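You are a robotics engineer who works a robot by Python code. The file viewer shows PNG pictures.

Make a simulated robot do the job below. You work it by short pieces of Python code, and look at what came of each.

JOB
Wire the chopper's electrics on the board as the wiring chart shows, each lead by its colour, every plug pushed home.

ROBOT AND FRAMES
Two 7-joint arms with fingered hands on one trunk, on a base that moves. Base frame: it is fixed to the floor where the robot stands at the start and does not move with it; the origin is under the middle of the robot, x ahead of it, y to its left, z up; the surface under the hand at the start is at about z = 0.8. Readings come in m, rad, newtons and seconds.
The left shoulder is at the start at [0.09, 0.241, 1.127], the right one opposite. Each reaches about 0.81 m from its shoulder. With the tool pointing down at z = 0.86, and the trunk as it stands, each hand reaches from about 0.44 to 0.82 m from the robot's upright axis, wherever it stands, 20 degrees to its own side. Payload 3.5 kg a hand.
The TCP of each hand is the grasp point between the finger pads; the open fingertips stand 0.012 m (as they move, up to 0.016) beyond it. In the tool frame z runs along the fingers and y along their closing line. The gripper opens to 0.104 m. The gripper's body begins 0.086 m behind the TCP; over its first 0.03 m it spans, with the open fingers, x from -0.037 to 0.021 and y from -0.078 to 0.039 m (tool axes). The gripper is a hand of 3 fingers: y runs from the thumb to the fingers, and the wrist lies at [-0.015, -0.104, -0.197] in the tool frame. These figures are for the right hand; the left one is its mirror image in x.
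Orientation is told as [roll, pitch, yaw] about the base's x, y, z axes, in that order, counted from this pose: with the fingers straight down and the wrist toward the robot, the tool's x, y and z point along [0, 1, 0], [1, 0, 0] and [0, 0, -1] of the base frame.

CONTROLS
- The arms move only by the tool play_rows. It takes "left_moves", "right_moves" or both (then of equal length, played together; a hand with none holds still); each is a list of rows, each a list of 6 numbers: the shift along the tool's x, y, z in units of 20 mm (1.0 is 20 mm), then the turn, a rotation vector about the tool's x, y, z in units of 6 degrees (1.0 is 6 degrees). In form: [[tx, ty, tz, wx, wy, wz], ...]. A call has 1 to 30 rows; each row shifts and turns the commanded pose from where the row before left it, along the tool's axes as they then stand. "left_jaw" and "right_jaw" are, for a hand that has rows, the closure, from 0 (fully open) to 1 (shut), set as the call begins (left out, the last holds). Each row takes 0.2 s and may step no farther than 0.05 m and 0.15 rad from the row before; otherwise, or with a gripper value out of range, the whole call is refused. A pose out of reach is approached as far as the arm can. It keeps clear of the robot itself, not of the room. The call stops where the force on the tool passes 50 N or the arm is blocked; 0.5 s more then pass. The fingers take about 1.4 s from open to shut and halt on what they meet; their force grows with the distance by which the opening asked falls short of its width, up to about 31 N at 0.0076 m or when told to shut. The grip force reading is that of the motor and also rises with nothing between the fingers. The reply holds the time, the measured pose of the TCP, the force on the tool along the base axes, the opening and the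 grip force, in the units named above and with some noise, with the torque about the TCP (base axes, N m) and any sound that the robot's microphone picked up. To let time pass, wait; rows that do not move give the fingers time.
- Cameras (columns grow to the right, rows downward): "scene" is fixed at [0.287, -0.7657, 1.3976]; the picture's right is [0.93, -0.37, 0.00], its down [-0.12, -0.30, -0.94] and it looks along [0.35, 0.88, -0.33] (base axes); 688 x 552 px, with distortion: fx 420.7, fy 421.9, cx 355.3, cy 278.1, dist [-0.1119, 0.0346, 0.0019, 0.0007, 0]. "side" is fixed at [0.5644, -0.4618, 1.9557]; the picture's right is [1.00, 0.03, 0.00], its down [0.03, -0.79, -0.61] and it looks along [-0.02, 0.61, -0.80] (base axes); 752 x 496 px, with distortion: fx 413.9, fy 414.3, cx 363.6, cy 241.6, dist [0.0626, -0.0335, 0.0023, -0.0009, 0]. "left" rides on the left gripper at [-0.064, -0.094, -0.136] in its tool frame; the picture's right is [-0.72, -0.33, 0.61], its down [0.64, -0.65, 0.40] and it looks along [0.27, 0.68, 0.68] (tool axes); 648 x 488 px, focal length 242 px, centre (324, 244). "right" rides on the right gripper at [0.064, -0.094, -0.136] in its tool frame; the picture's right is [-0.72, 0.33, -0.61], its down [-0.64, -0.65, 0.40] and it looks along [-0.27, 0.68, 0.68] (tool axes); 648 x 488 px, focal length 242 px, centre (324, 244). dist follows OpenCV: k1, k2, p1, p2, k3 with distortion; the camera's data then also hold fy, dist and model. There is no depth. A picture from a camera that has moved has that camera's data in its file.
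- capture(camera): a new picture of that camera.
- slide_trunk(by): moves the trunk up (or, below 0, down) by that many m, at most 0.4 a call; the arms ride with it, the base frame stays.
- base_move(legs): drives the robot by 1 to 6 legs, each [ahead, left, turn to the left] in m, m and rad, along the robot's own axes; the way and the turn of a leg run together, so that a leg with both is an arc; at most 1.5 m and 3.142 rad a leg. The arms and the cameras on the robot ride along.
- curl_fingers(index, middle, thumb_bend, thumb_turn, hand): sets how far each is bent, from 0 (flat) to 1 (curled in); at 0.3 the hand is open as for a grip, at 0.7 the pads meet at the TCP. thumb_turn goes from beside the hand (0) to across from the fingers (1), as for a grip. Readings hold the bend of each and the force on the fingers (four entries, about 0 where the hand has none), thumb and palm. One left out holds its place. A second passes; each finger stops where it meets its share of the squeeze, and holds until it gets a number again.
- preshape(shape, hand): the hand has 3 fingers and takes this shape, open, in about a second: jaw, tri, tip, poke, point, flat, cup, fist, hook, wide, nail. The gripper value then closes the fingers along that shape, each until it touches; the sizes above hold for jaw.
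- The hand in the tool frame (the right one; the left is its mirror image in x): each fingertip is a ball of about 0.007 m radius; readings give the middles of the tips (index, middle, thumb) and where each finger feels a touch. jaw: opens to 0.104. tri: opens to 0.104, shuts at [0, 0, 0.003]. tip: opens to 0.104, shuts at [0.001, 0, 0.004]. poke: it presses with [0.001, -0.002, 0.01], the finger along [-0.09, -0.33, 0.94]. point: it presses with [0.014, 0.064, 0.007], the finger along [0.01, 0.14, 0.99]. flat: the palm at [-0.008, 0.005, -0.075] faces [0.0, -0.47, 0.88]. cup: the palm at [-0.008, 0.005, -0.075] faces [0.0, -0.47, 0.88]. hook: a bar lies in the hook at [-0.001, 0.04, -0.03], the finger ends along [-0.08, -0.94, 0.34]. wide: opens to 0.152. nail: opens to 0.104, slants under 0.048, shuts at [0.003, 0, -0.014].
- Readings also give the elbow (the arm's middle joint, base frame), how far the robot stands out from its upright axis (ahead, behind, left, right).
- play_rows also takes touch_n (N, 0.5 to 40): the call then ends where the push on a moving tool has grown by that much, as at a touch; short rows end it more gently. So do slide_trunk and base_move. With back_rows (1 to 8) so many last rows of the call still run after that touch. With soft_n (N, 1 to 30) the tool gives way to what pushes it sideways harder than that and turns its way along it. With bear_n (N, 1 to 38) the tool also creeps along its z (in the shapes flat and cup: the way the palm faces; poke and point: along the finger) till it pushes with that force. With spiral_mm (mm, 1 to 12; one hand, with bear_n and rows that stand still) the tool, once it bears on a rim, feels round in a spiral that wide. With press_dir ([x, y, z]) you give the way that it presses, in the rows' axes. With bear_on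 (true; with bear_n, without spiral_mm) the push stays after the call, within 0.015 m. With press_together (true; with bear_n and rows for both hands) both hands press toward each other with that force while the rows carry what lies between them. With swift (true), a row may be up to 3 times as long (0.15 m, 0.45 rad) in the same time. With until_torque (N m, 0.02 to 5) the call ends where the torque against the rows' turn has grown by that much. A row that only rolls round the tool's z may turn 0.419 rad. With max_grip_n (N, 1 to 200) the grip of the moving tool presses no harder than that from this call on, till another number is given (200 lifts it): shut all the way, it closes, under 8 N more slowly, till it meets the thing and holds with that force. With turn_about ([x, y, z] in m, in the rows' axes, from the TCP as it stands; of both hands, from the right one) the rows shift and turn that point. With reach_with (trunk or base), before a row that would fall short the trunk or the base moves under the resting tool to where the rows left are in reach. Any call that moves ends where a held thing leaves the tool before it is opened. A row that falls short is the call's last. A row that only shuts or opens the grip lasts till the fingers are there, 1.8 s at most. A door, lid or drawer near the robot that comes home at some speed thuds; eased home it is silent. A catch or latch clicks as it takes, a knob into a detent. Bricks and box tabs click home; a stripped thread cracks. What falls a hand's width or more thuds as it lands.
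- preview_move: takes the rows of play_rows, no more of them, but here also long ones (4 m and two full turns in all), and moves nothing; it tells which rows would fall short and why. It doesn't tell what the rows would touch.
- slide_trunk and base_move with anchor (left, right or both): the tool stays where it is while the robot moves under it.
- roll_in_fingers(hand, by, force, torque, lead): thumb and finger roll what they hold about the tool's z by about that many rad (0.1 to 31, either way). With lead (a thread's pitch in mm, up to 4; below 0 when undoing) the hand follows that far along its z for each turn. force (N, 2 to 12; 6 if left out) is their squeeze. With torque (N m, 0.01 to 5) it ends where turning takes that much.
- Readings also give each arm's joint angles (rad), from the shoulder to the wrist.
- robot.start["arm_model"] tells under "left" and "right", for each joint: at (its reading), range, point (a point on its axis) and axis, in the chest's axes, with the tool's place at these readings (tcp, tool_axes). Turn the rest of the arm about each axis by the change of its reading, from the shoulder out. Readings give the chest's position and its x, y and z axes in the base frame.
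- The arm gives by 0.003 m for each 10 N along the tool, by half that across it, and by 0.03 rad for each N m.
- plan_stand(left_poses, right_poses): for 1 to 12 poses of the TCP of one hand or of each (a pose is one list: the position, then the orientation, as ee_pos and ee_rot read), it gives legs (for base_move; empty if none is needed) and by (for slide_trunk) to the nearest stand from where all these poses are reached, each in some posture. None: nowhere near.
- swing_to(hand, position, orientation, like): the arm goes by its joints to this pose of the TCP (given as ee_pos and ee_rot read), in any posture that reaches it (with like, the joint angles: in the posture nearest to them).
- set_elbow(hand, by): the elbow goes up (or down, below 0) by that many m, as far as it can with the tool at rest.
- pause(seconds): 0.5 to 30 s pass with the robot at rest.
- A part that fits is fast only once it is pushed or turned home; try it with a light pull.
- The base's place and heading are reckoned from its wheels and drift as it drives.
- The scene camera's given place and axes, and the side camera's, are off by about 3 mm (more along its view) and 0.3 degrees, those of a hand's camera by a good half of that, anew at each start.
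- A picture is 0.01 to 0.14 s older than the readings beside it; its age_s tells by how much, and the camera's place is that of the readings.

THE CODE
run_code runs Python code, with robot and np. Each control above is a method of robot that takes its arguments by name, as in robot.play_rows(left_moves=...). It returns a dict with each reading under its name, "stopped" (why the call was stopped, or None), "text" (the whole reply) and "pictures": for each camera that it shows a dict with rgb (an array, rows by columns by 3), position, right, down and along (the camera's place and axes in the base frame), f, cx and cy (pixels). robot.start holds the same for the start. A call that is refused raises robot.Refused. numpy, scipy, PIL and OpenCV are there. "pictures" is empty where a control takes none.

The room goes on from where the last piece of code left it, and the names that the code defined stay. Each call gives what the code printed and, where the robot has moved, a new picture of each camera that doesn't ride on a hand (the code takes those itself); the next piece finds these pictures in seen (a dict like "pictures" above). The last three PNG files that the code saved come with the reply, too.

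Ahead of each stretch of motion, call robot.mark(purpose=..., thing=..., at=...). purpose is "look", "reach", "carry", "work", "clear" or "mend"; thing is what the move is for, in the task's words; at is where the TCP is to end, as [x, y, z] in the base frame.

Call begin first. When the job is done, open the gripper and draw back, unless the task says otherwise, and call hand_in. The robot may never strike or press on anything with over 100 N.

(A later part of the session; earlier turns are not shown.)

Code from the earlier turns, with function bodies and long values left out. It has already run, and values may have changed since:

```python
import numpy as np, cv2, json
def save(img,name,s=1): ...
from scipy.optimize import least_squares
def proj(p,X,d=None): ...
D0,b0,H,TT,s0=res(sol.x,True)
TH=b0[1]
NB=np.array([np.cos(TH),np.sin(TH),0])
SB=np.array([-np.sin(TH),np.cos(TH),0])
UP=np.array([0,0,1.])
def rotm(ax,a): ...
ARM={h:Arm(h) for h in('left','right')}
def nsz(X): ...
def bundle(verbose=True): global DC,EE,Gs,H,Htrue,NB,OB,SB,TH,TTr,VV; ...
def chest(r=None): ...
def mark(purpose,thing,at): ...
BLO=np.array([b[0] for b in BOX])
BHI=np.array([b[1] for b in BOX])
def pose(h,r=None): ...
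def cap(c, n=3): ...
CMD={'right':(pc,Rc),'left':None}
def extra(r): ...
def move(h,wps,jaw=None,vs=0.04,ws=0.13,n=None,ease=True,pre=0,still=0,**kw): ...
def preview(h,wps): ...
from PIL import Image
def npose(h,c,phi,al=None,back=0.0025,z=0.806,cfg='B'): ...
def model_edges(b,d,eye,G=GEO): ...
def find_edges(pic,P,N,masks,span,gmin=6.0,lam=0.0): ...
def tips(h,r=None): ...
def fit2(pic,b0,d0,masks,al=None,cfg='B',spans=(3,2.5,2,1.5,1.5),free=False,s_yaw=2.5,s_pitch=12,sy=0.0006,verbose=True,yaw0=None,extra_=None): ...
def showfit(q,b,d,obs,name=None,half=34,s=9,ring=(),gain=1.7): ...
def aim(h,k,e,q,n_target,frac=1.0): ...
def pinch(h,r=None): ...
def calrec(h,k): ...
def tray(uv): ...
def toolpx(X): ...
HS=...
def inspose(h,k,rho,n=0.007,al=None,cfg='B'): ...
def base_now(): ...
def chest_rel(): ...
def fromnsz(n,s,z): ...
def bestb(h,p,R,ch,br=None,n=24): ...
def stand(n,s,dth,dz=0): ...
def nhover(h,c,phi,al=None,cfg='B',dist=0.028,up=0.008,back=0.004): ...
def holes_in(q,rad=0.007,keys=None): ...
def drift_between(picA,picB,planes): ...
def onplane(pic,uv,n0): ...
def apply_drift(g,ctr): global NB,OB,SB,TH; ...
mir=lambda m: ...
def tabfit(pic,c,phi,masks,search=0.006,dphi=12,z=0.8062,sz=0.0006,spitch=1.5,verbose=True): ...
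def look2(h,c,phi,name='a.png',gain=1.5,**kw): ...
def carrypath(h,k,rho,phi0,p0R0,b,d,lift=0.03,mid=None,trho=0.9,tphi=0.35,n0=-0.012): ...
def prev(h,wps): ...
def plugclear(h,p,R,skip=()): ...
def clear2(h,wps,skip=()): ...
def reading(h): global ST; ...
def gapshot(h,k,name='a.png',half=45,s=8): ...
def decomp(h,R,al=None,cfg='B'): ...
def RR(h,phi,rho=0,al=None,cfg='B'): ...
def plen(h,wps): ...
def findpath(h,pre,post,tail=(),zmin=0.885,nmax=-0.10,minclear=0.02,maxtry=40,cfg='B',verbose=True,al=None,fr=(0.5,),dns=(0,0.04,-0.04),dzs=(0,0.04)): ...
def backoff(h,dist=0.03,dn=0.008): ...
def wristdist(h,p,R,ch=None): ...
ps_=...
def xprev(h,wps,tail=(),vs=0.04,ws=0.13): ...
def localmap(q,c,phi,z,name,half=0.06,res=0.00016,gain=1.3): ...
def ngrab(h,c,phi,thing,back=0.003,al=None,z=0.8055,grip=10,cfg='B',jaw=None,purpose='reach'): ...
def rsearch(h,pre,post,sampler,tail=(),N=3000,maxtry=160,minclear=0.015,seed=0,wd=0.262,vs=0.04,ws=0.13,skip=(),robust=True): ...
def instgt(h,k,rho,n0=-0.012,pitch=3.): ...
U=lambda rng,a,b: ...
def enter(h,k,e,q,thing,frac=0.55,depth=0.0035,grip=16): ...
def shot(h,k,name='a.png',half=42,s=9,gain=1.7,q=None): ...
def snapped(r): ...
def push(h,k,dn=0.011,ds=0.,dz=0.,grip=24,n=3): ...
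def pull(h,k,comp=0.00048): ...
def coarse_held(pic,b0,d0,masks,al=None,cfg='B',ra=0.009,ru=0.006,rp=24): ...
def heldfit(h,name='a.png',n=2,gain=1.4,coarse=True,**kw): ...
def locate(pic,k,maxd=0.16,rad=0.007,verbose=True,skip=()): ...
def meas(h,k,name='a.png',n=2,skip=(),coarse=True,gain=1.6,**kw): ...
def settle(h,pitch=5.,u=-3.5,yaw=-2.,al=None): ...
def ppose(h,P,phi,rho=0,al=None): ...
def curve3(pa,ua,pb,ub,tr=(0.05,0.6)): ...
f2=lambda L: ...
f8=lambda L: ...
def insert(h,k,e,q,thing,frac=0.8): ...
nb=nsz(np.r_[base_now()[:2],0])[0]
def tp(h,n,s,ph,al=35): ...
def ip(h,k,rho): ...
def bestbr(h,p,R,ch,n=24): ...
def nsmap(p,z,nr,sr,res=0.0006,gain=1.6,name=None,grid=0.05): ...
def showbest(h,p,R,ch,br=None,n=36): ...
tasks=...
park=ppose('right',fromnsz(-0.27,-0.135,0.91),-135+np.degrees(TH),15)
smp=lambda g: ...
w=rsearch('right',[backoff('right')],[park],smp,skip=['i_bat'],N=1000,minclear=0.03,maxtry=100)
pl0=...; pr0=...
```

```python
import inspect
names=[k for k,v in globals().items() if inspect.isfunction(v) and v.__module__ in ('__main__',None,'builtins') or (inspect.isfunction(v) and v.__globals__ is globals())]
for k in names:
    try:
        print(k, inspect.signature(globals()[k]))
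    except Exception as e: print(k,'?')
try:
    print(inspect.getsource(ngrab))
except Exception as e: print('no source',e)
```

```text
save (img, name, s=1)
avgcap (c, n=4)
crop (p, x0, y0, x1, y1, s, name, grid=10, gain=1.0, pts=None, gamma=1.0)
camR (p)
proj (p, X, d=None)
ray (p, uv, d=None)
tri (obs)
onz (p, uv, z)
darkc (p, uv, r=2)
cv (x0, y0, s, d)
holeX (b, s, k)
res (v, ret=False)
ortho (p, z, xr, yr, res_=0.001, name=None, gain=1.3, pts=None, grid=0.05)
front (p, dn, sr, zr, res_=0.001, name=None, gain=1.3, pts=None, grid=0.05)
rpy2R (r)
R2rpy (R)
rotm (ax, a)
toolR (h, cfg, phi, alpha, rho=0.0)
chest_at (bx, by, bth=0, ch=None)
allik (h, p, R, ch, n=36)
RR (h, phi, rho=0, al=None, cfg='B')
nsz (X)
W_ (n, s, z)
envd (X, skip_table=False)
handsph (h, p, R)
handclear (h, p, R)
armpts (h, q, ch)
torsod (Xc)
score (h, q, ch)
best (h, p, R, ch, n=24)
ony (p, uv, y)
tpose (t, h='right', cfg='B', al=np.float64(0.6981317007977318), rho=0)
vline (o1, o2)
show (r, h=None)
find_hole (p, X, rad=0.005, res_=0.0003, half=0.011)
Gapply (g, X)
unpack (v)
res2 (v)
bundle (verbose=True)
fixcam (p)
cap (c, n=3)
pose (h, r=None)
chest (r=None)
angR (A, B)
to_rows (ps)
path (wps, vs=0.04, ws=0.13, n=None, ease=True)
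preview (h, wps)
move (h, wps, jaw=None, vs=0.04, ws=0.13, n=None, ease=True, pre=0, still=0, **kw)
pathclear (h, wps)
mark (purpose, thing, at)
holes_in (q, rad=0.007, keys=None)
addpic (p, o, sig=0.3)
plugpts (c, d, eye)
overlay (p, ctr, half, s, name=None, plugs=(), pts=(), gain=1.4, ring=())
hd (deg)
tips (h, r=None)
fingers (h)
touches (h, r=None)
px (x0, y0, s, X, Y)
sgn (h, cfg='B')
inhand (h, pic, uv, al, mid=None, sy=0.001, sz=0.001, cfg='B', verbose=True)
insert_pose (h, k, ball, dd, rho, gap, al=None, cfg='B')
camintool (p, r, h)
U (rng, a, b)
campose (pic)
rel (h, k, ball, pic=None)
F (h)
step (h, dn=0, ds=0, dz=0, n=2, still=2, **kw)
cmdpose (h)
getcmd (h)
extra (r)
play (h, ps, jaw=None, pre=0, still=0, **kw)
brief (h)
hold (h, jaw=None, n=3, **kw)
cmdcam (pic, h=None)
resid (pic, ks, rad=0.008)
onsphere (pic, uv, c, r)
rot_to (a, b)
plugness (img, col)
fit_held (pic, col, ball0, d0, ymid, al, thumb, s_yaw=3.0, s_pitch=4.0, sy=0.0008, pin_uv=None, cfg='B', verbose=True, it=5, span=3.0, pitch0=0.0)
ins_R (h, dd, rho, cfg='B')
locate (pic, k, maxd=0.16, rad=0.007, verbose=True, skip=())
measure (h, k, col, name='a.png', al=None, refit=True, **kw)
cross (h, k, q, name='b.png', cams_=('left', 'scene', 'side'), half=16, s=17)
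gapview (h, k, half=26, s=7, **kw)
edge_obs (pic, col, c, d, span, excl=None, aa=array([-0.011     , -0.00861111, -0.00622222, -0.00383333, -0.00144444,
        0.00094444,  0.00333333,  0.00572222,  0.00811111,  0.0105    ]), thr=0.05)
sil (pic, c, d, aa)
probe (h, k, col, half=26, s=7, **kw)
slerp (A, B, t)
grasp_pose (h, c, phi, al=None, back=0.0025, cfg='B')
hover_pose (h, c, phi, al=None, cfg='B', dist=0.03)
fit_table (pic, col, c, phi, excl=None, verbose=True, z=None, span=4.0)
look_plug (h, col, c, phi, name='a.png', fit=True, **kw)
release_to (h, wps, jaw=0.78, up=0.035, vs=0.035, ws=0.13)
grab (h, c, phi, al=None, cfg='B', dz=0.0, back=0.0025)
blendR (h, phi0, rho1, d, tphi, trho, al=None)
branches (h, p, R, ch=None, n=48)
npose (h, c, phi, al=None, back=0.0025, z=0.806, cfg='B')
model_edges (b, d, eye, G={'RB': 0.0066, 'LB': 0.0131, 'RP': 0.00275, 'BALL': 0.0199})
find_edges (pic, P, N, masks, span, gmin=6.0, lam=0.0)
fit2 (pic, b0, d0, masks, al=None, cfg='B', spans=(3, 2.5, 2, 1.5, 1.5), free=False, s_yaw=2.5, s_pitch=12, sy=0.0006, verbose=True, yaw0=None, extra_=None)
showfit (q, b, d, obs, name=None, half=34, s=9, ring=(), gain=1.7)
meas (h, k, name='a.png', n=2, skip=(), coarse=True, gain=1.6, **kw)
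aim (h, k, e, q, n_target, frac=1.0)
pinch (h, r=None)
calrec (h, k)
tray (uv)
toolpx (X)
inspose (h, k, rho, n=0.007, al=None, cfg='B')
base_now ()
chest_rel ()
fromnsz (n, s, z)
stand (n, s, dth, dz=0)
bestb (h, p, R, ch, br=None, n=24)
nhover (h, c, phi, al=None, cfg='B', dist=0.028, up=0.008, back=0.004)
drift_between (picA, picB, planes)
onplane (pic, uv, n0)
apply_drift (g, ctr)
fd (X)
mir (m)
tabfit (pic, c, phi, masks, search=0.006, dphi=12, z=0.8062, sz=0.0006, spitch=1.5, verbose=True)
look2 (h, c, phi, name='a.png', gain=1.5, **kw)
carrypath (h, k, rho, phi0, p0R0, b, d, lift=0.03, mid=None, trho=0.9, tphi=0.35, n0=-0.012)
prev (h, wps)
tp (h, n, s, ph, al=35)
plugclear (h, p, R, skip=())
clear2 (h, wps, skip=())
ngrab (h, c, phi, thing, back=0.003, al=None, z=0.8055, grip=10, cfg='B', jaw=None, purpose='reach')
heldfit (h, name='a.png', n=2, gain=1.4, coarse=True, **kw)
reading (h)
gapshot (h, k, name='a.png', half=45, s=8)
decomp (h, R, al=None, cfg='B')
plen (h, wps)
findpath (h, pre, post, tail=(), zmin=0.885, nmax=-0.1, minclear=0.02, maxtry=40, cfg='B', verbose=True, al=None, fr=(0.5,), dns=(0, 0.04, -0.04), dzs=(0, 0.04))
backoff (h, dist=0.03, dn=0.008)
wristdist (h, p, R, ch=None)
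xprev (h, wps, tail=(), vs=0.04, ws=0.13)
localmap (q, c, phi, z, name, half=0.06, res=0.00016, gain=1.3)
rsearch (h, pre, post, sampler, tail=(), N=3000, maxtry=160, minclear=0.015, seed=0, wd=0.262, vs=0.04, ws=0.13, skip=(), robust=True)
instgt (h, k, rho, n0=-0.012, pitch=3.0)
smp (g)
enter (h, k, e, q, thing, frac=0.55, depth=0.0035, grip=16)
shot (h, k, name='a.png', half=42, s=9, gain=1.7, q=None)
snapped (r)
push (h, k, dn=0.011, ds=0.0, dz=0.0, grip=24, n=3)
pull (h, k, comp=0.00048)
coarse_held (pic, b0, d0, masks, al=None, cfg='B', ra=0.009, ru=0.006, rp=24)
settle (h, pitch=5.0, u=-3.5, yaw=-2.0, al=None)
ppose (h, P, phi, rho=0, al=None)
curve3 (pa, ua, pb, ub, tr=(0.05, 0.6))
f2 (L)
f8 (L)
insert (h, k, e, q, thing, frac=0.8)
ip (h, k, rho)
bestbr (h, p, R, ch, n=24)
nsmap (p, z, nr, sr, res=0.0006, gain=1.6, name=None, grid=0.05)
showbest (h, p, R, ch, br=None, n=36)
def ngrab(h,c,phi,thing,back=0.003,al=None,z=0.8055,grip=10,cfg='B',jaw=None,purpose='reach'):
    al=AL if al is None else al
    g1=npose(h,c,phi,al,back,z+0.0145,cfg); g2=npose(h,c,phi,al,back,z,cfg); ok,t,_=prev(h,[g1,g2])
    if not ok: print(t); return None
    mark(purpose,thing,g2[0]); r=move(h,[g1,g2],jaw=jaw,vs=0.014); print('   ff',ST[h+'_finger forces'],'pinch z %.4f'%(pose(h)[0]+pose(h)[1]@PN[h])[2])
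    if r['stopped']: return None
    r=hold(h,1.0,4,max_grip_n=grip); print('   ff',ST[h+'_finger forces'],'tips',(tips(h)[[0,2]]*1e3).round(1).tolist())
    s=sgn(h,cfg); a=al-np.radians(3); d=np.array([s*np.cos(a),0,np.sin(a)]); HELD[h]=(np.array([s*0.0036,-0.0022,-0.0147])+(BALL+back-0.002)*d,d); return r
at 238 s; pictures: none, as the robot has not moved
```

```python
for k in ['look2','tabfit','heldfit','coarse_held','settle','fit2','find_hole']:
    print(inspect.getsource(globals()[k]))
ps_=cap('side'); pc_=cap('scene')
nsmap(ps_,0.803,(-0.45,0.25),(-0.45,0.87),res=0.001,gain=1.5,name='a.png')
save(pc_['rgb'],'b.png',2)
```

```text
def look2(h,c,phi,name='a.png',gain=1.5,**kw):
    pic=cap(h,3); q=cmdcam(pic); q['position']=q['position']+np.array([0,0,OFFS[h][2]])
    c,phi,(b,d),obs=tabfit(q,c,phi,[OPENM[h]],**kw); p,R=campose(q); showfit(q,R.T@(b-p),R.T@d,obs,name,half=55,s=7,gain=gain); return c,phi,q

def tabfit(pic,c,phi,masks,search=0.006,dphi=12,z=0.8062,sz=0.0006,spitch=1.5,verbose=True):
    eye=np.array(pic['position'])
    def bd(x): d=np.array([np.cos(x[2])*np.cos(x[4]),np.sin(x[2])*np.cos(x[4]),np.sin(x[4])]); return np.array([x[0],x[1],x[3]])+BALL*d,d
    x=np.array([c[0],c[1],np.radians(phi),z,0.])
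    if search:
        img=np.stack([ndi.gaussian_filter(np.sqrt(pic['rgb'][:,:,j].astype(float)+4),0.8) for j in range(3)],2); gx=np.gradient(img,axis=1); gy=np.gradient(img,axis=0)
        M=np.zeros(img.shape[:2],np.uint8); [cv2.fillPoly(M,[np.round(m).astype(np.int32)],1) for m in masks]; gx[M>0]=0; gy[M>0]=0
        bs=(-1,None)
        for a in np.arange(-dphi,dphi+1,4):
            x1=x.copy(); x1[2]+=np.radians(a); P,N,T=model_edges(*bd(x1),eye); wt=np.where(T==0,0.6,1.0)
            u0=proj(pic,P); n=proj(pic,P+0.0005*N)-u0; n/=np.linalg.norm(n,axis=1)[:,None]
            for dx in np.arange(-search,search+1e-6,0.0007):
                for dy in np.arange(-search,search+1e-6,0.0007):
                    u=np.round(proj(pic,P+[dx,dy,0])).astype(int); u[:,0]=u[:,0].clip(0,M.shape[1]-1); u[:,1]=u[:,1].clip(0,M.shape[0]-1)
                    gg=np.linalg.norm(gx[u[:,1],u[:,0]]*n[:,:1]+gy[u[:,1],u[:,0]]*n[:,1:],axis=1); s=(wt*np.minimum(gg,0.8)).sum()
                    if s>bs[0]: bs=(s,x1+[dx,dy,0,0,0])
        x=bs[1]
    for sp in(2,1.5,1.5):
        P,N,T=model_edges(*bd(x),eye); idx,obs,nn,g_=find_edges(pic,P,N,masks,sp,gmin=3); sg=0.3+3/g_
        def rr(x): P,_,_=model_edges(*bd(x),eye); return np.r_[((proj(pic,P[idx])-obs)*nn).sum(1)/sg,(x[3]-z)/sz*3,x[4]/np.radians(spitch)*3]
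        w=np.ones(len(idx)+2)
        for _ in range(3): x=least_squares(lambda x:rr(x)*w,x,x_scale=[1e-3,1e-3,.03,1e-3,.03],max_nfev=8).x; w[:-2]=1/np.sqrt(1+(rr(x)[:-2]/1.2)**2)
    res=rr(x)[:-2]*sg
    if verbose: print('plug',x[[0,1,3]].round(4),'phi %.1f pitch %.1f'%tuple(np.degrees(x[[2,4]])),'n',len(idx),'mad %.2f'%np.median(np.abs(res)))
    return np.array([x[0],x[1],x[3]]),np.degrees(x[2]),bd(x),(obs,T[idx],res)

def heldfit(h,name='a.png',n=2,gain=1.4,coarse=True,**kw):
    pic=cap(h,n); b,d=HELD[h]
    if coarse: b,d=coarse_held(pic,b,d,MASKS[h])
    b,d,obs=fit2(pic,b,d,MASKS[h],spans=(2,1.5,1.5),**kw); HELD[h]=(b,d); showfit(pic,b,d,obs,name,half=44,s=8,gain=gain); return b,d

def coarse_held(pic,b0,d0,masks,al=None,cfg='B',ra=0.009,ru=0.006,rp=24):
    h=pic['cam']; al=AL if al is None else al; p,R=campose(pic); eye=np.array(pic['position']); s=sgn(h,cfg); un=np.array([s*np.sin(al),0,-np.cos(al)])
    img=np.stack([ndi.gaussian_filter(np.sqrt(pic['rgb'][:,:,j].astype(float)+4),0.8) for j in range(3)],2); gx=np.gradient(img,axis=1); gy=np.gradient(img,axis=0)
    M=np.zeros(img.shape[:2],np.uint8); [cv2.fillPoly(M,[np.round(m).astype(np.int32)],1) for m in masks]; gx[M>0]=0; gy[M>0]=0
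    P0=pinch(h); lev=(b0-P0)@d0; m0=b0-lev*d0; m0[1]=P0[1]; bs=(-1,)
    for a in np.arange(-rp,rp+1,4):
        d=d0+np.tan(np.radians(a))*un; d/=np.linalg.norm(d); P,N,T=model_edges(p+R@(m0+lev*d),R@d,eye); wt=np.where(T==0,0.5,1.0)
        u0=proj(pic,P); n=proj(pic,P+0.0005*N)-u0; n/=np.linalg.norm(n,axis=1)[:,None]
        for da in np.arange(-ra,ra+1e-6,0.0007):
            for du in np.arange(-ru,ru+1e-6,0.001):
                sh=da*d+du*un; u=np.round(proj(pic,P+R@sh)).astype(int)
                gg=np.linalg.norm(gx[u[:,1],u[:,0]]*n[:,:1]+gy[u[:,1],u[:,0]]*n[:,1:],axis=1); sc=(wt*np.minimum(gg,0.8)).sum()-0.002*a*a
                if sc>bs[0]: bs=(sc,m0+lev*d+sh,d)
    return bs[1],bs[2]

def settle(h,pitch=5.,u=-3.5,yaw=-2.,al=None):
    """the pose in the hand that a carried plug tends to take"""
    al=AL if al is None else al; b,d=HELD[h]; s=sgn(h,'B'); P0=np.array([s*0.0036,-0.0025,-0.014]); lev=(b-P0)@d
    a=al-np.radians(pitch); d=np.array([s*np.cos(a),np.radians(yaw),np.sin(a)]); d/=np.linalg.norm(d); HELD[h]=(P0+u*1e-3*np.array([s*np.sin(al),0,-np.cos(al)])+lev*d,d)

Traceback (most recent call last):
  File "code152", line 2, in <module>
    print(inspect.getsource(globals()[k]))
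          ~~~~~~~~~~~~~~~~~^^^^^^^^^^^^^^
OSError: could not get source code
at 238 s; pictures: none, as the robot has not moved
```

```python
ps_=cap('side'); pc_=cap('scene')
nsmap(ps_,0.803,(-0.45,0.25),(-0.45,0.87),res=0.001,gain=1.5,name='a.png')
save(pc_['rgb'],'b.png',2); save(ps_['rgb'],'c.png',2)
print(BLO,BHI); print(HS); print(base_now(), nsz(np.r_[base_now()[:2],0]), np.degrees(base_now()[2]-TH))
print(ST['text'])
```

```text
[[-0.43   0.82   0.   ]
 [-0.53   0.765  1.   ]
 [ 0.    -0.198  0.843]
 [ 0.    -0.055  0.843]
 [ 0.     0.13   0.843]
 [ 0.     0.29   0.843]
 [ 0.     0.43   0.843]
 [ 0.     0.555  0.843]
 [ 0.018  0.15   0.9  ]
 [ 0.    -0.128  1.018]
 [ 0.     0.023  1.018]
 [ 0.01   0.05   1.07 ]
 [ 0.     0.204  1.018]
 [-0.005  0.27   1.07 ]
 [ 0.     0.515  1.018]
 [ 0.06  -0.245  0.79 ]
 [ 0.06  -0.02   1.2  ]
 [-3.     0.84   0.   ]
 [-0.395 -0.42   0.72 ]
 [ 0.2   -2.     0.   ]] [[-0.35   0.9    2.2  ]
 [-0.44   0.85   1.09 ]
 [ 0.06  -0.105  0.902]
 [ 0.06   0.075  0.99 ]
 [ 0.06   0.25   0.902]
 [ 0.06   0.382  0.902]
 [ 0.06   0.523  0.902]
 [ 0.06   0.65   0.902]
 [ 0.06   0.645  0.99 ]
 [ 0.06  -0.034  1.15 ]
 [ 0.06   0.116  1.077]
 [ 0.06   0.09   1.14 ]
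 [ 0.06   0.396  1.077]
 [ 0.06   0.33   1.14 ]
 [ 0.06   0.612  1.18 ]
 [ 0.12   0.7    1.2  ]
 [ 0.12   0.52   1.65 ]
 [ 1.     1.2    3.   ]
 [ 0.2    0.82   0.8  ]
 [ 0.5    2.     3.   ]]
[[ 0.064  -0.094  -0.136   0.026 ]
 [ 0.045  -0.095  -0.155   0.025 ]
 [-0.015  -0.104  -0.197   0.05  ]
 [-0.015  -0.075  -0.16    0.042 ]
 [-0.01   -0.045  -0.115   0.032 ]
 [-0.008  -0.015  -0.1     0.03  ]
 [-0.005   0.01   -0.09    0.026 ]
 [-0.003   0.025  -0.065   0.021 ]
 [ 0.     -0.04   -0.065   0.022 ]
 [ 0.001  -0.033  -0.019   0.0085]
 [ 0.     -0.04   -0.037   0.009 ]
 [ 0.0025 -0.023  -0.017   0.0075]
 [ 0.004   0.026  -0.017   0.0075]
 [ 0.005   0.04   -0.033   0.008 ]
 [ 0.005   0.036  -0.05    0.009 ]
 [ 0.0045  0.033  -0.025   0.0075]
 [-0.012   0.028  -0.034   0.008 ]]
[0.0415 0.1527 0.378 ] [[-0.63004601  0.22972777  0.        ]] 15.262420916653289
time: 238.1
left_ee_pos: [0.2202, 0.5926, 1.2807]
left_ee_rot: [0.0, 0.0, 0.375]
left_ft_force: [-0.5, -0.3, -0.1]
left_wrist_torque: [-0.03, 0.02, 0.0]
left_gripper_width: 0.1037
left_finger_force: 0.1
left_shape: jaw
left_bend: [0.3, 0.3, 0.3, 0.97]
left_finger forces: [0.1, 0.1, 0.0, 0.0, 0.1, 0.0]
left_fingertips: [[-0.0062, 0.0577, 0.0033], [0.0112, 0.0589, 0.004], [-0.0001, -0.0595, 0.0016]]
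left_joint angles: [0.581, 2.157, 0.559, 1.874, 2.182, -1.613, 0.559]
left_elbow: [-0.0966, 0.6182, 1.306]
right_ee_pos: [0.4367, -0.1756, 0.8982]
right_ee_rot: [0.606, 0.256, 2.466]
right_ft_force: [0.3, 0.0, -0.7]
right_wrist_torque: [0.02, -0.02, -0.02]
right_gripper_width: 0.021
right_finger_force: 0.0
right_shape: nail
right_bend: [0.72, 0.93, 0.5, 1.0]
right_finger forces: [0.0, 0.0, 0.0, 0.1, 0.1, 0.0]
right_fingertips: [[0.0017, 0.0182, -0.0134], [-0.0086, -0.0039, -0.0473], [0.0022, -0.0181, -0.0152]]
right_joint angles: [2.248, 1.515, -2.271, 1.979, -1.211, 1.88, 1.815]
right_elbow: [0.3632, -0.3027, 1.1323]
right joints allow a turn about the tool's z of: [1.396, -1.047]
trunk travel left (down, up): [-0.229, 0.525]
robot x, y, heading: [0.0415, 0.1527, 0.378]
stands out: [0.447, 0.24, 0.56, 0.603]
chest position: [0.1044, 0.1783, 1.1329]
chest axes: [[0.913, 0.3599, -0.1918], [-0.3667, 0.9303, 0.0], [0.1785, 0.0703, 0.9814]]
at 238 s; pictures: a.png, b.png, c.png
```

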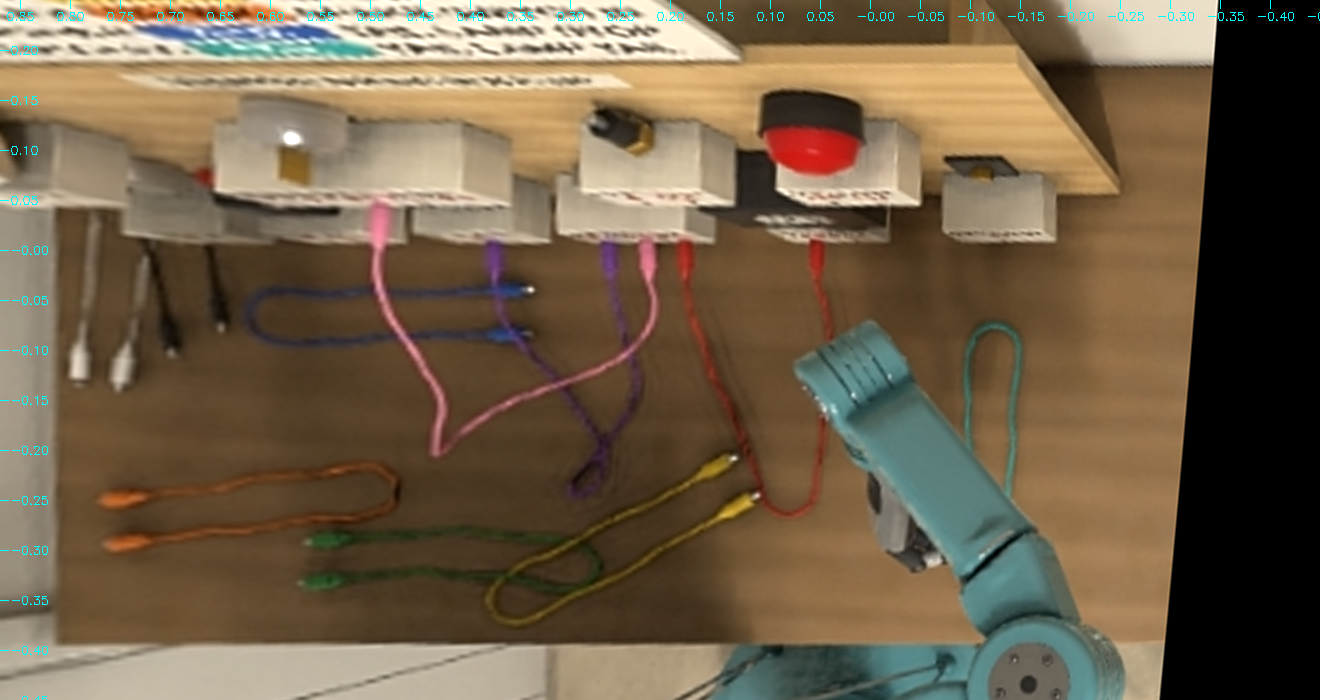

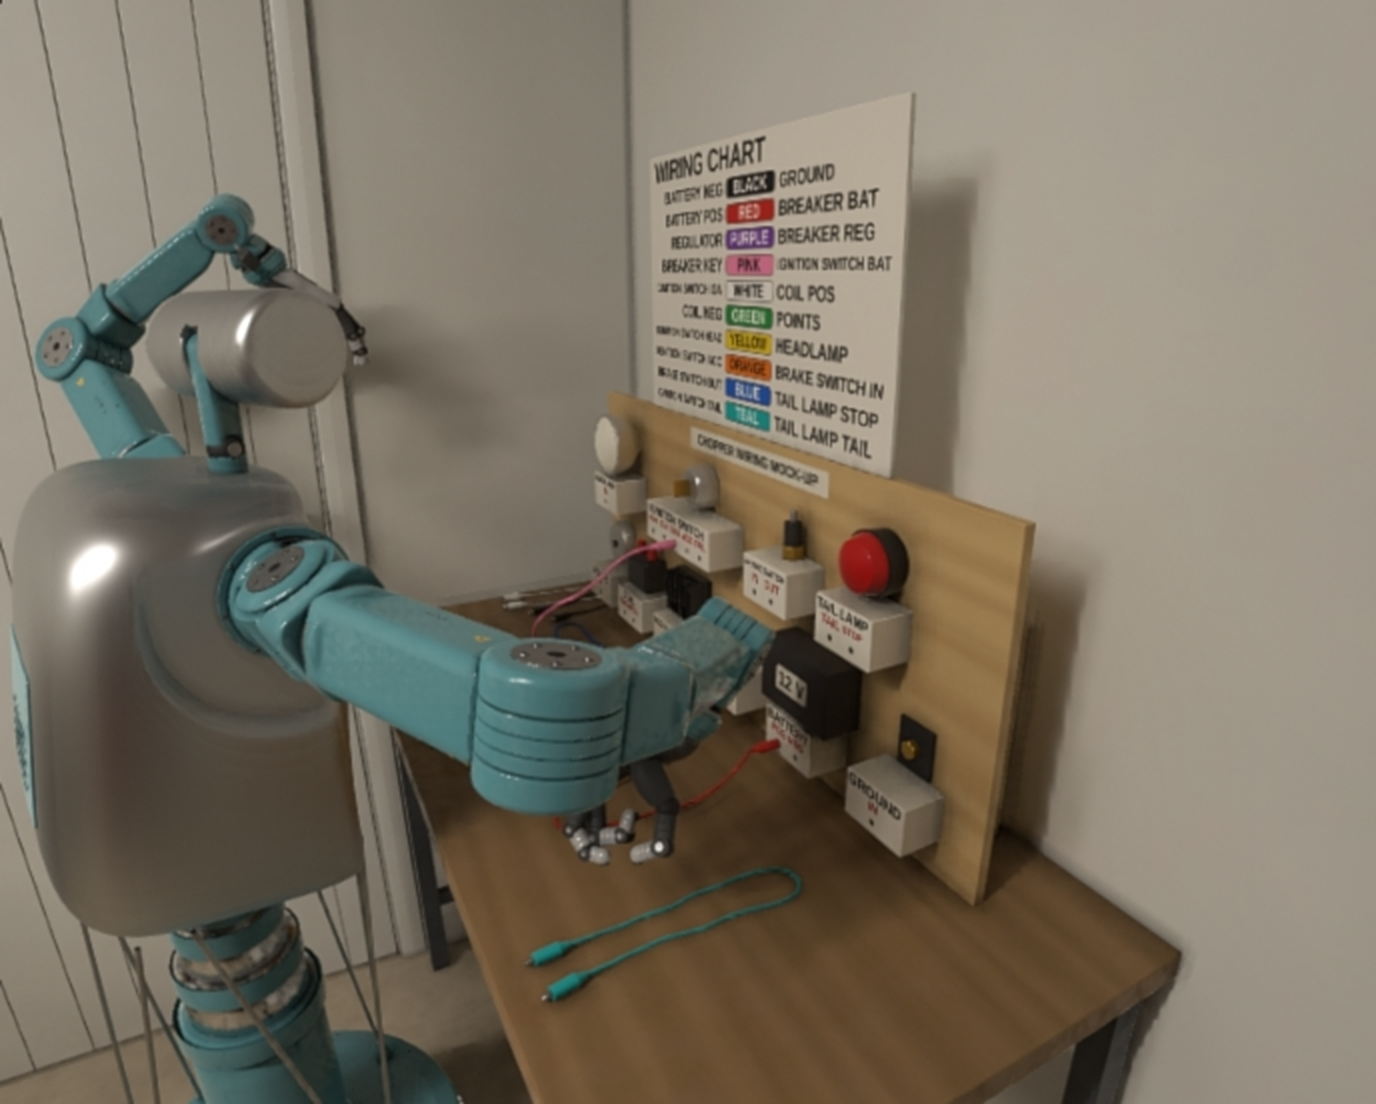

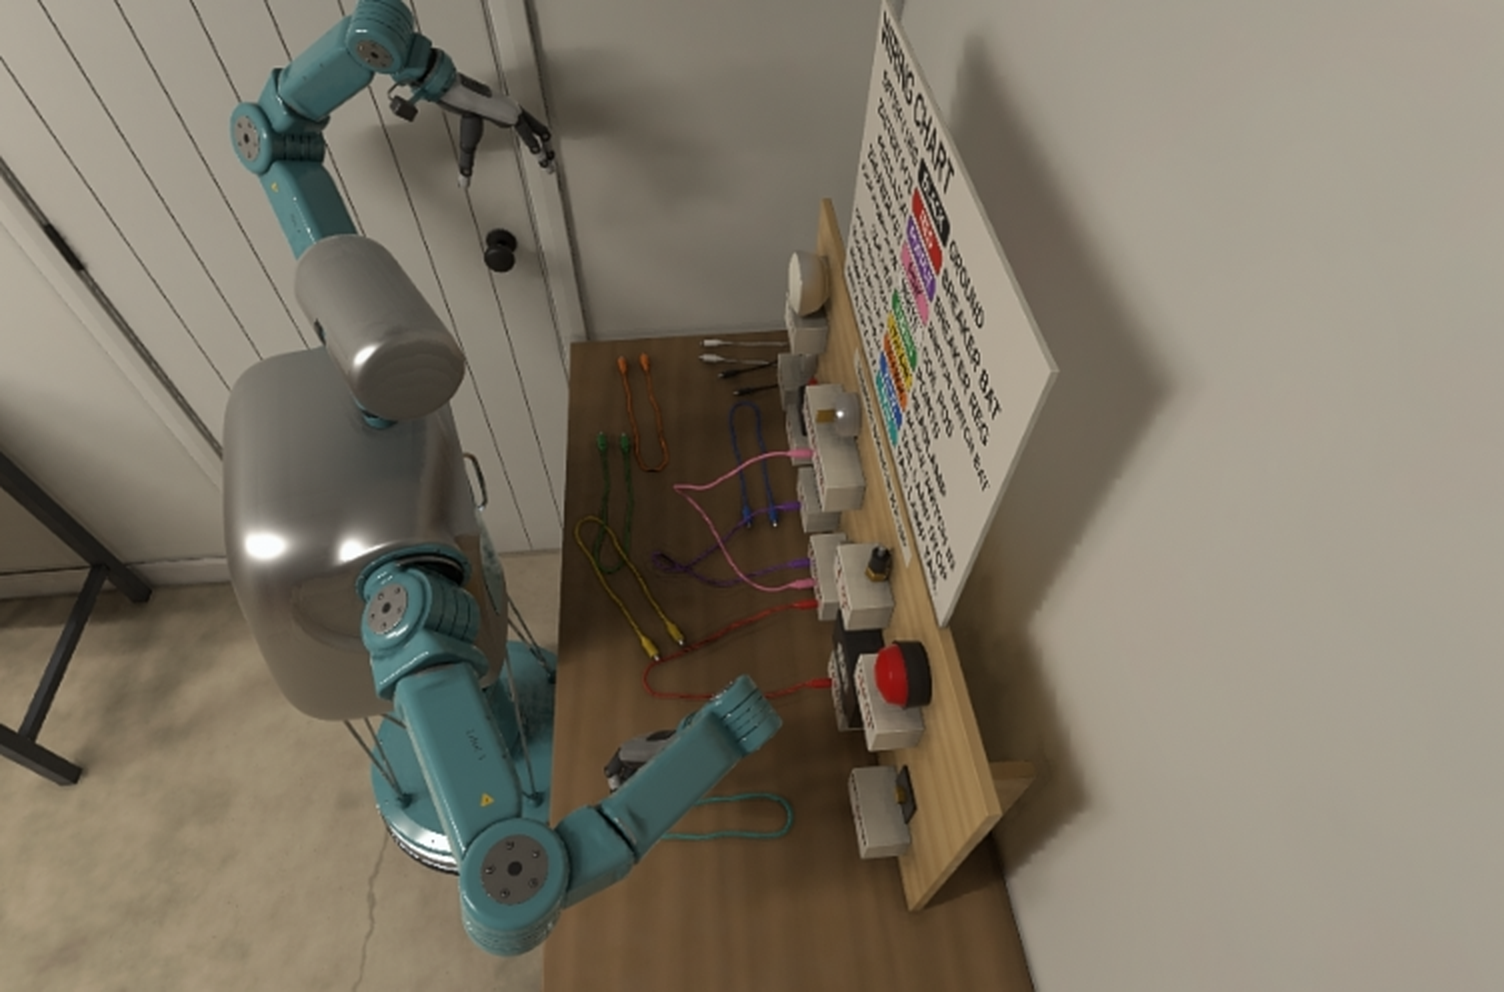

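```python
mark('reach','black lead',fromnsz(-0.30,0.49,1.28))
r=robot.base_move(legs=[[-0.0106,-0.079,-0.267]]); ST=r; CMD['left']=None; CMD['right']=None
print(r['stopped'],extra(r)); print(base_now(), nsz(np.r_[base_now()[:2],0]), np.degrees(base_now()[2]-TH))
for h in('left','right'): print(h,nsz(pose(h)[0]).round(3),ST[h+'_joint angles'])
pl1=cap('left'); pr1=cap('right')
Image.fromarray(np.vstack([np.hstack([np.clip(x['rgb']*1.4,0,255).astype(np.uint8) for x in y]) for y in((pl0,pr0),(pl1,pr1))])).save('a.png')
for q in(pl0,pl1,pr0,pr1):
    o=holes_in(q,rad=0.012); print({k:(g['uv']-proj(q,H[k])[0]).round(1).tolist() for k,g in o.items()})
```

```text
None []
[0.0517 0.0751 0.113 ] [[-0.62855326  0.15147452  0.        ]] 0.07903934568647329
left [[-0.303  0.499  1.28 ]] [0.581, 2.157, 0.559, 1.874, 2.182, -1.613, 0.559]
right [[-0.38  -0.296  0.897]] [2.246, 1.511, -2.271, 1.983, -1.213, 1.88, 1.819]
{'headlamp': [0.6, -2.1], 'i_head': [1.4, -2.6], 'i_ign': [1.6, -2.7], 'i_acc': [2.1, -3.0], 'i_tail': [2.5, -3.3]}
{'headlamp': [-1.4, -0.2], 'i_head': [-1.6, -0.1], 'i_ign': [-1.7, -0.0], 'i_acc': [-1.9, 0.1], 'i_tail': [-2.0, 0.1], 'b_in': [-2.4, 0.4], 'b_out': [-2.5, 0.5]}
{}
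{}
at 240 s; pictures: scene, side, a.png
```

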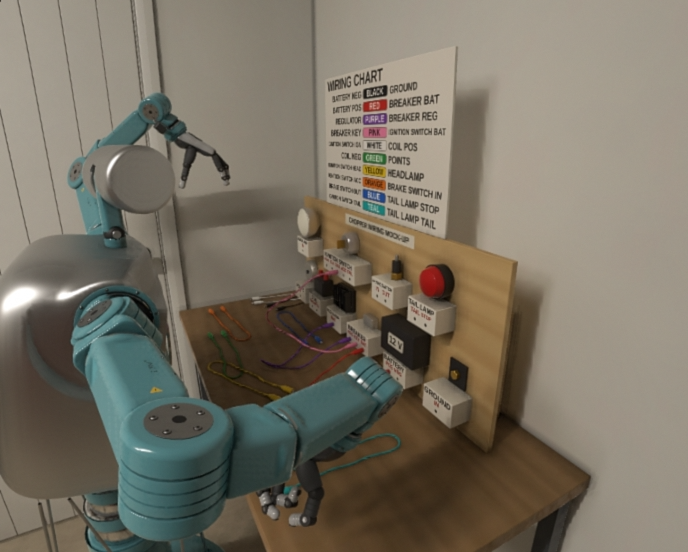

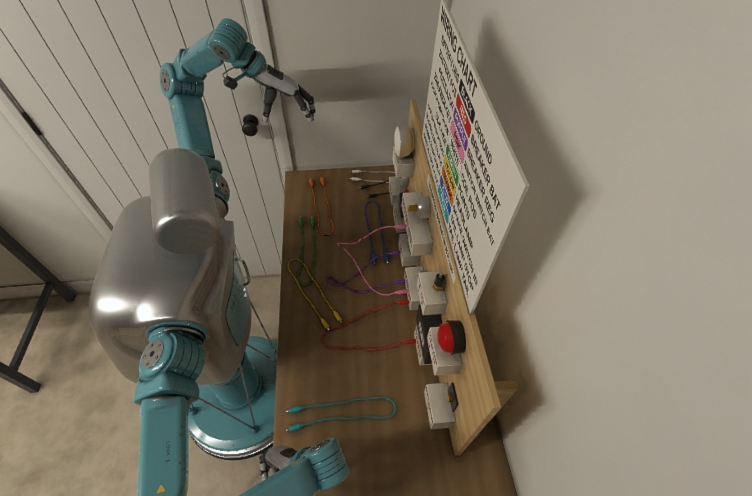

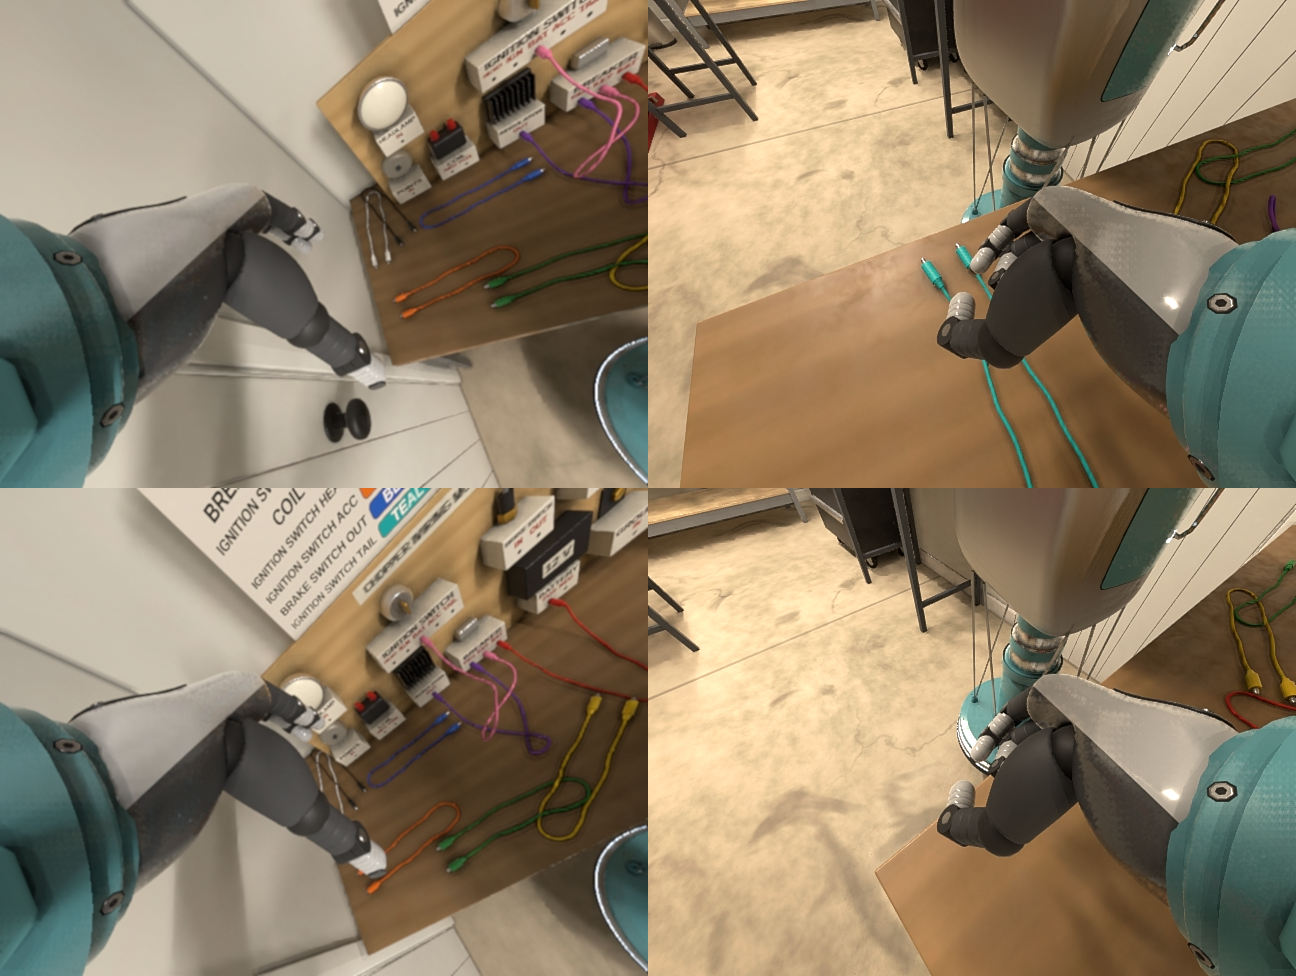

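```python
def patch(p,X,e1,e2,half,res):
    g=np.arange(-half,half+1e-9,res); A_,B_=np.meshgrid(g,g); W=X+A_.ravel()[:,None]*e1+B_.ravel()[:,None]*e2; uv=proj(p,W).astype(np.float32)
    if uv.min()<3 or uv[:,0].max()>p['rgb'].shape[1]-4 or uv[:,1].max()>p['rgb'].shape[0]-4: return None
    return cv2.remap(np.sqrt(p['rgb'].astype(np.float32)+4),uv[:,0].reshape(A_.shape),uv[:,1].reshape(A_.shape),cv2.INTER_CUBIC)
def match(pa,pb,X,e1,e2,half=0.025,sr=0.022,res=0.001):
    a=patch(pa,X,e1,e2,half,res); b=patch(pb,X,e1,e2,half+sr,res)
    if a is None or b is None: return None
    m=cv2.matchTemplate(b,a,cv2.TM_CCOEFF_NORMED); i,j=np.unravel_index(m.argmax(),m.shape)
    if not(0<i<m.shape[0]-1 and 0<j<m.shape[1]-1): return None
    di=0.5*(m[i-1,j]-m[i+1,j])/(m[i-1,j]-2*m[i,j]+m[i+1,j]); dj=0.5*(m[i,j-1]-m[i,j+1])/(m[i,j-1]-2*m[i,j]+m[i,j+1]); c=(m.shape[0]-1)/2
    return X+(j+dj-c)*res*e1+(i+di-c)*res*e2,m[i,j]
feats=[(fromnsz(n,s,0.804),NB,SB) for n,s in[(-0.078,0.358),(-0.034,0.358),(-0.056,0.615),(-0.24,0.745),(-0.24,0.475),(-0.284,0.538),(-0.325,0.545),(-0.31,0.27),(-0.355,0.36),(-0.245,0.125),(-0.21,0.15),(-0.11,0.742),(-0.075,0.698)]]
feats+=[(H[k]+0.015*UP,SB,UP) for k in('headlamp','i_head','i_ign','i_acc','i_tail','b_in','c_neg','c_pos','points')]
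obs=[]
for pa,pb,nm in((pl0,pl1,'L'),(pr0,pr1,'R')):
    for X,e1,e2 in feats:
        m=match(pa,pb,X,e1,e2,half=0.025 if e1 is NB else 0.018)
        if m and m[1]>0.7: print(nm,nsz(X)[0].round(3),((nsz(m[0])-nsz(X))[0]*1e3).round(1),round(float(m[1]),2)); obs.append((pb,X,proj(pb,m[0])[0]))
ctr=np.r_[base_now()[:2],0]
f=lambda g,X:(X-ctr)@rotm(UP,g[2]).T+ctr+[g[0],g[1],g[3]]
so=least_squares(lambda g:np.r_[np.concatenate([(proj(pb,f(g,X))[0]-uv)/0.4 for pb,X,uv in obs]),g[3]/0.001],np.zeros(4),loss='cauchy',x_scale=1e-3); print(so.x,np.degrees(so.x[2]),(so.fun*0.4).round(1))
for k in('ground','i_bat','points'): print(k,((nsz(f(so.x,H[k]))-nsz(H[k]))[0]*1e3).round(1))
gdr=so.x; print(DC, Gs)
```

```text
L [-0.078  0.358  0.804] [0.3 6.2 0. ] 0.95
L [-0.034  0.358  0.804] [0.  6.3 0. ] 0.97
L [-0.056  0.615  0.804] [-1.3  5.4  0. ] 0.94
L [-0.24   0.475  0.804] [-0.5  4.   0. ] 0.79
L [-0.284  0.538  0.804] [-1.1  4.9  0. ] 0.93
L [-0.325  0.545  0.804] [-1.1  5.1  0. ] 0.92
L [-0.075  0.698  0.804] [-1.2  5.2  0. ] 0.92
L [-0.     0.372  1.049] [-0.   5.2  0. ] 0.96
L [-0.     0.336  1.049] [-0.   5.5  0.4] 0.97
L [-0.     0.264  1.049] [0.  6.3 0.5] 0.94
L [-0.     0.493  0.874] [-0.   3.9 -0.4] 0.9
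L [-0.     0.457  0.874] [-0.   4.7  0.3] 0.9
L [-0.     0.6    0.874] [ 0.   4.5 -0.9] 0.95
R [-0.31   0.27   0.804] [-0.2 -1.5  0. ] 0.88
R [-0.355  0.36   0.804] [-0.4 -3.3  0. ] 0.85
[ 0.00157435  0.00284521  0.00451279 -0.00136903] 0.25856367267909575 [ 0.3 -0.2  0.2 -0.2  0.1 -0.2 -0.3 -0.2  0.1 -0.6  0.2 -0.8  0.2 -0.1
 -0.1  0.3  0.1  0.3  0.2  0.1 -0.4  0.4 -0.1  0.3 -0.1  0.3  1.5 -0.2
  1.6 -0.3 -0.5]
ground [ 3.2  5.5 -1.4]
i_bat [ 1.2  5.5 -1.4]
points [-0.1  5.5 -1.4]
{'scene': array([-0.00148222, -0.00169913,  0.00711326,  0.00358993,  0.00206975,
        0.00161706]), 'side': array([-6.44195952e-05,  3.01008709e-04,  7.93809526e-04,  1.95372412e-04,
       -4.63323048e-05, -1.12508279e-05]), 'left': array([ 0.00024017,  0.00248168, -0.00140182, -0.00104321,  0.00169547,
       -0.00462007]), 'right': array([-0.00030309,  0.00019586,  0.00019605, -0.0004124 ,  0.0007596 ,
        0.00040842])} [array([0., 0., 0.]), array([-0.00060374, -0.00157025, -0.00324581]), array([-0.00232063, -0.00144872, -0.00605068])]
at 240 s; pictures: none, as the robot has not moved
```

```python
fD=apply_drift(gdr[:3],ctr); ch=chest(); print(np.degrees(TH),nsz(np.r_[base_now()[:2],0]))
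print(ARM['left'].lim.round(2).tolist())
L='left'
tasks={'black2 B -20':tp(L,-0.055,0.646,-167,-20),'black2 B -10':tp(L,-0.055,0.646,-167,-10),'black2 B -30':tp(L,-0.055,0.646,-167,-30),'black2 rev 35':tp(L,-0.055,0.646,13,35),'black2 rev 20':tp(L,-0.055,0.646,13,20),
'black1 rev 35':tp(L,-0.075,0.698,13,35),'black1 rev 15':tp(L,-0.075,0.698,13,15),'black1 B 0':tp(L,-0.075,0.698,-167,0),
'blue1':tp(L,-0.078,0.358,-90),'b_out70':ip(L,'b_out',70),'b_out40':ip(L,'b_out',40),'orange':tp(L,-0.285,0.74,94),'orange b':tp(L,-0.24,0.745,94),'b_in70':ip(L,'b_in',70),'b_in30':ip(L,'b_in',30),
'white rev':tp(L,-0.11,0.742,-2,35),'white B0':tp(L,-0.11,0.742,178,0),'white B35':tp(L,-0.11,0.742,178,35),'i_ign70':ip(L,'i_ign',70),'i_ign40':ip(L,'i_ign',40),'c_pos30':ip(L,'c_pos',30),'c_pos0':ip(L,'c_pos',0),'green':tp(L,-0.284,0.538,93),'points30':ip(L,'points',30),'c_neg30':ip(L,'c_neg',30),'yellow':tp(L,-0.21,0.15,-61),'headlamp50':ip(L,'headlamp',50),'i_head50':ip(L,'i_head',50),'bat_neg-24':ip(L,'bat_neg',-24),'ground30':ip(L,'ground',30),'ground50':ip(L,'ground',50)}
for k,(h,(p,R)) in tasks.items(): print('%-14s'%k,'+:',showbest(h,p,R,ch,1),'| -:',showbest(h,p,R,ch,-1))
```

```text
6.653947411970925 [[-0.63044669  0.14883089  0.        ]]
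[[-1.15, 2.97], [-0.4, 2.57], [-2.57, 2.57], [0.03, 2.51], [-2.86, 2.86], [-2.01, 2.01], [-3.0, 3.0]]
black2 B -20   +: 0.35 q[1.0, 0.7, -0.1, 0.7, -1.8, 1.5, 1.2] elb[-0.36, 0.59, 1.0] hc1 | -: 0.35 q[1.0, 0.7, -0.1, 0.7, 1.3, -1.5, -2.0] elb[-0.36, 0.59, 1.0] hc1
black2 B -10   +: none | -: none
black2 B -30   +: 0.43 q[1.7, 0.3, 2.1, 1.0, 2.0, 1.5, 0.2] elb[-0.26, 0.51, 1.09] hc0 | -: 0.43 q[0.8, 0.9, -0.3, 1.0, 1.6, -1.2, -2.0] elb[-0.41, 0.62, 0.99] hc0
black2 rev 35  +: 0.35 q[1.6, 1.0, -2.0, 1.6, -2.5, 1.3, -0.2] elb[-0.36, 0.63, 1.1] hc1 | -: 0.45 q[0.8, 0.9, -0.8, 1.6, 0.2, -1.6, 2.5] elb[-0.41, 0.62, 0.98] hc1
black2 rev 20  +: 0.52 q[1.7, 0.9, -2.0, 1.4, -2.2, 1.4, -0.5] elb[-0.34, 0.62, 1.11] hc1 | -: 0.47 q[1.3, 1.0, -1.5, 1.4, 0.7, -1.5, 2.5] elb[-0.36, 0.62, 1.05] hc1
black1 rev 35  +: 0.34 q[1.7, 1.1, -2.2, 1.6, -2.5, 1.2, -0.2] elb[-0.38, 0.65, 1.11] hc1 | -: 0.55 q[0.6, 0.9, -0.5, 1.6, 0.1, -1.5, 2.4] elb[-0.44, 0.63, 0.97] hc1
black1 rev 15  +: 0.55 q[1.6, 1.0, -1.9, 1.3, -2.2, 1.4, -0.7] elb[-0.37, 0.64, 1.09] hc1 | -: 0.55 q[1.6, 1.0, -1.9, 1.3, 0.9, -1.4, 2.4] elb[-0.37, 0.64, 1.09] hc1
black1 B 0     +: none | -: none
blue1          +: 0.67 q[1.4, 1.0, -1.7, 1.8, -2.2, 0.3, -1.9] elb[-0.38, 0.64, 1.06] hc1 | -: 0.73 q[0.7, 0.9, -0.8, 1.8, 1.0, -0.7, 0.8] elb[-0.43, 0.62, 0.97] hc1
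b_out70        +: 0.54 q[1.9, 0.1, -1.6, 1.4, -1.9, 1.1, 0.3] elb[-0.24, 0.41, 1.16] hc9 | -: 0.22 q[2.1, 0.1, -1.9, 1.4, 1.5, -0.8, -2.8] elb[-0.25, 0.4, 1.22] hc9
b_out40        +: 0.24 q[1.9, -0.2, -1.5, 1.1, -1.9, 1.5, 0.0] elb[-0.25, 0.31, 1.18] hc8 | -: 0.07 q[1.5, -0.3, -0.8, 1.1, 0.4, -1.9, 2.9] elb[-0.27, 0.28, 1.08] hc8
orange         +: 0.36 q[1.7, -0.0, 2.2, 1.4, 0.4, 0.9, -0.4] elb[-0.24, 0.4, 1.1] hc1 | -: 0.30 q[1.6, -0.1, 2.0, 1.4, -2.5, -1.0, 2.6] elb[-0.24, 0.39, 1.08] hc1
orange b       +: 0.41 q[1.7, 0.0, 2.2, 1.2, 0.4, 1.1, -0.4] elb[-0.24, 0.42, 1.09] hc1 | -: 0.36 q[1.1, -0.0, 1.1, 1.2, -1.6, -1.6, 2.4] elb[-0.3, 0.41, 0.95] hc1
b_in70         +: 0.65 q[1.9, 0.3, -1.6, 1.5, -1.8, 1.0, 0.3] elb[-0.25, 0.44, 1.17] hc9 | -: 0.21 q[2.1, 0.2, -1.9, 1.5, 1.6, -0.8, -2.8] elb[-0.26, 0.43, 1.23] hc9
b_in30         +: 0.26 q[1.9, -0.1, -1.5, 1.1, -2.0, 1.7, -0.0] elb[-0.25, 0.32, 1.18] hc8 | -: 0.07 q[1.7, -0.2, -1.1, 1.1, 0.7, -1.9, 2.9] elb[-0.25, 0.31, 1.11] hc8
white rev      +: 0.15 q[-0.9, 2.0, 0.3, 1.6, -2.7, 0.8, -0.1] elb[-0.42, 0.67, 1.16] hc1 | -: 0.69 q[0.2, 0.9, 0.1, 1.6, 0.2, -1.2, 1.9] elb[-0.51, 0.62, 0.94] hc1
white B0       +: none | -: none
white B35      +: none | -: none
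i_ign70        +: 0.82 q[1.9, 0.9, -1.7, 1.8, -1.5, 0.9, -0.2] elb[-0.34, 0.62, 1.16] hc7 | -: 0.26 q[1.1, 0.5, -0.3, 1.8, 1.0, -1.7, 2.7] elb[-0.31, 0.53, 0.98] hc7
i_ign40        +: 0.63 q[2.1, 0.7, -1.7, 1.7, -1.8, 1.4, -0.1] elb[-0.31, 0.57, 1.2] hc8 | -: 0.14 q[1.6, 0.6, -1.0, 1.7, 1.0, -1.8, 2.9] elb[-0.29, 0.55, 1.09] hc8
c_pos30        +: 0.65 q[1.8, 0.9, -1.9, 1.7, -2.2, 1.1, -0.2] elb[-0.33, 0.61, 1.12] hc8 | -: 0.43 q[1.0, 0.8, -0.8, 1.7, 0.6, -1.5, 2.6] elb[-0.36, 0.59, 0.99] hc8
c_pos0         +: 0.45 q[1.7, 0.7, -2.0, 1.7, -2.4, 1.6, -0.2] elb[-0.29, 0.56, 1.11] hc8 | -: 0.24 q[0.7, 0.3, -0.4, 1.7, -0.4, -1.8, 2.0] elb[-0.37, 0.46, 0.89] hc8
green          +: 0.22 q[1.8, 0.8, -2.3, 1.8, -1.3, 1.7, 1.2] elb[-0.31, 0.58, 1.13] hc1 | -: 0.22 q[1.8, 0.8, -2.3, 1.8, 1.8, -1.7, -2.0] elb[-0.31, 0.58, 1.13] hc1
points30       +: 0.59 q[1.8, 1.1, -2.0, 1.5, -2.0, 0.9, -0.6] elb[-0.39, 0.65, 1.13] hc8 | -: 0.63 q[0.9, 1.0, -0.6, 1.5, 0.8, -1.3, 2.2] elb[-0.41, 0.63, 1.01] hc8
c_neg30        +: 0.67 q[1.6, 1.0, -1.7, 1.7, -2.2, 1.1, -0.3] elb[-0.36, 0.63, 1.1] hc8 | -: 0.49 q[0.9, 0.8, -0.6, 1.7, 0.6, -1.5, 2.4] elb[-0.38, 0.59, 0.97] hc8
yellow         +: 0.13 q[1.8, 0.0, -2.4, 2.2, -2.7, 1.5, 0.1] elb[-0.24, 0.38, 1.13] hc1 | -: 0.36 q[0.8, 0.4, -1.4, 2.2, -0.1, -1.6, 2.2] elb[-0.37, 0.48, 0.9] hc1
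headlamp50     +: 0.64 q[2.2, 1.2, -1.9, 1.5, -1.4, 1.1, -0.8] elb[-0.41, 0.66, 1.18] hc8 | -: 0.64 q[2.2, 1.2, -1.9, 1.5, 1.7, -1.1, 2.3] elb[-0.41, 0.66, 1.18] hc8
i_head50       +: 0.74 q[2.0, 0.9, -1.6, 1.8, -1.7, 1.3, -0.2] elb[-0.33, 0.61, 1.17] hc8 | -: 0.23 q[1.3, 0.7, -0.7, 1.8, 1.0, -1.8, 2.7] elb[-0.31, 0.56, 1.04] hc8
bat_neg-24     +: none | -: none
ground30       +: none | -: none
ground50       +: none | -: none
at 240 s; pictures: none, as the robot has not moved
```

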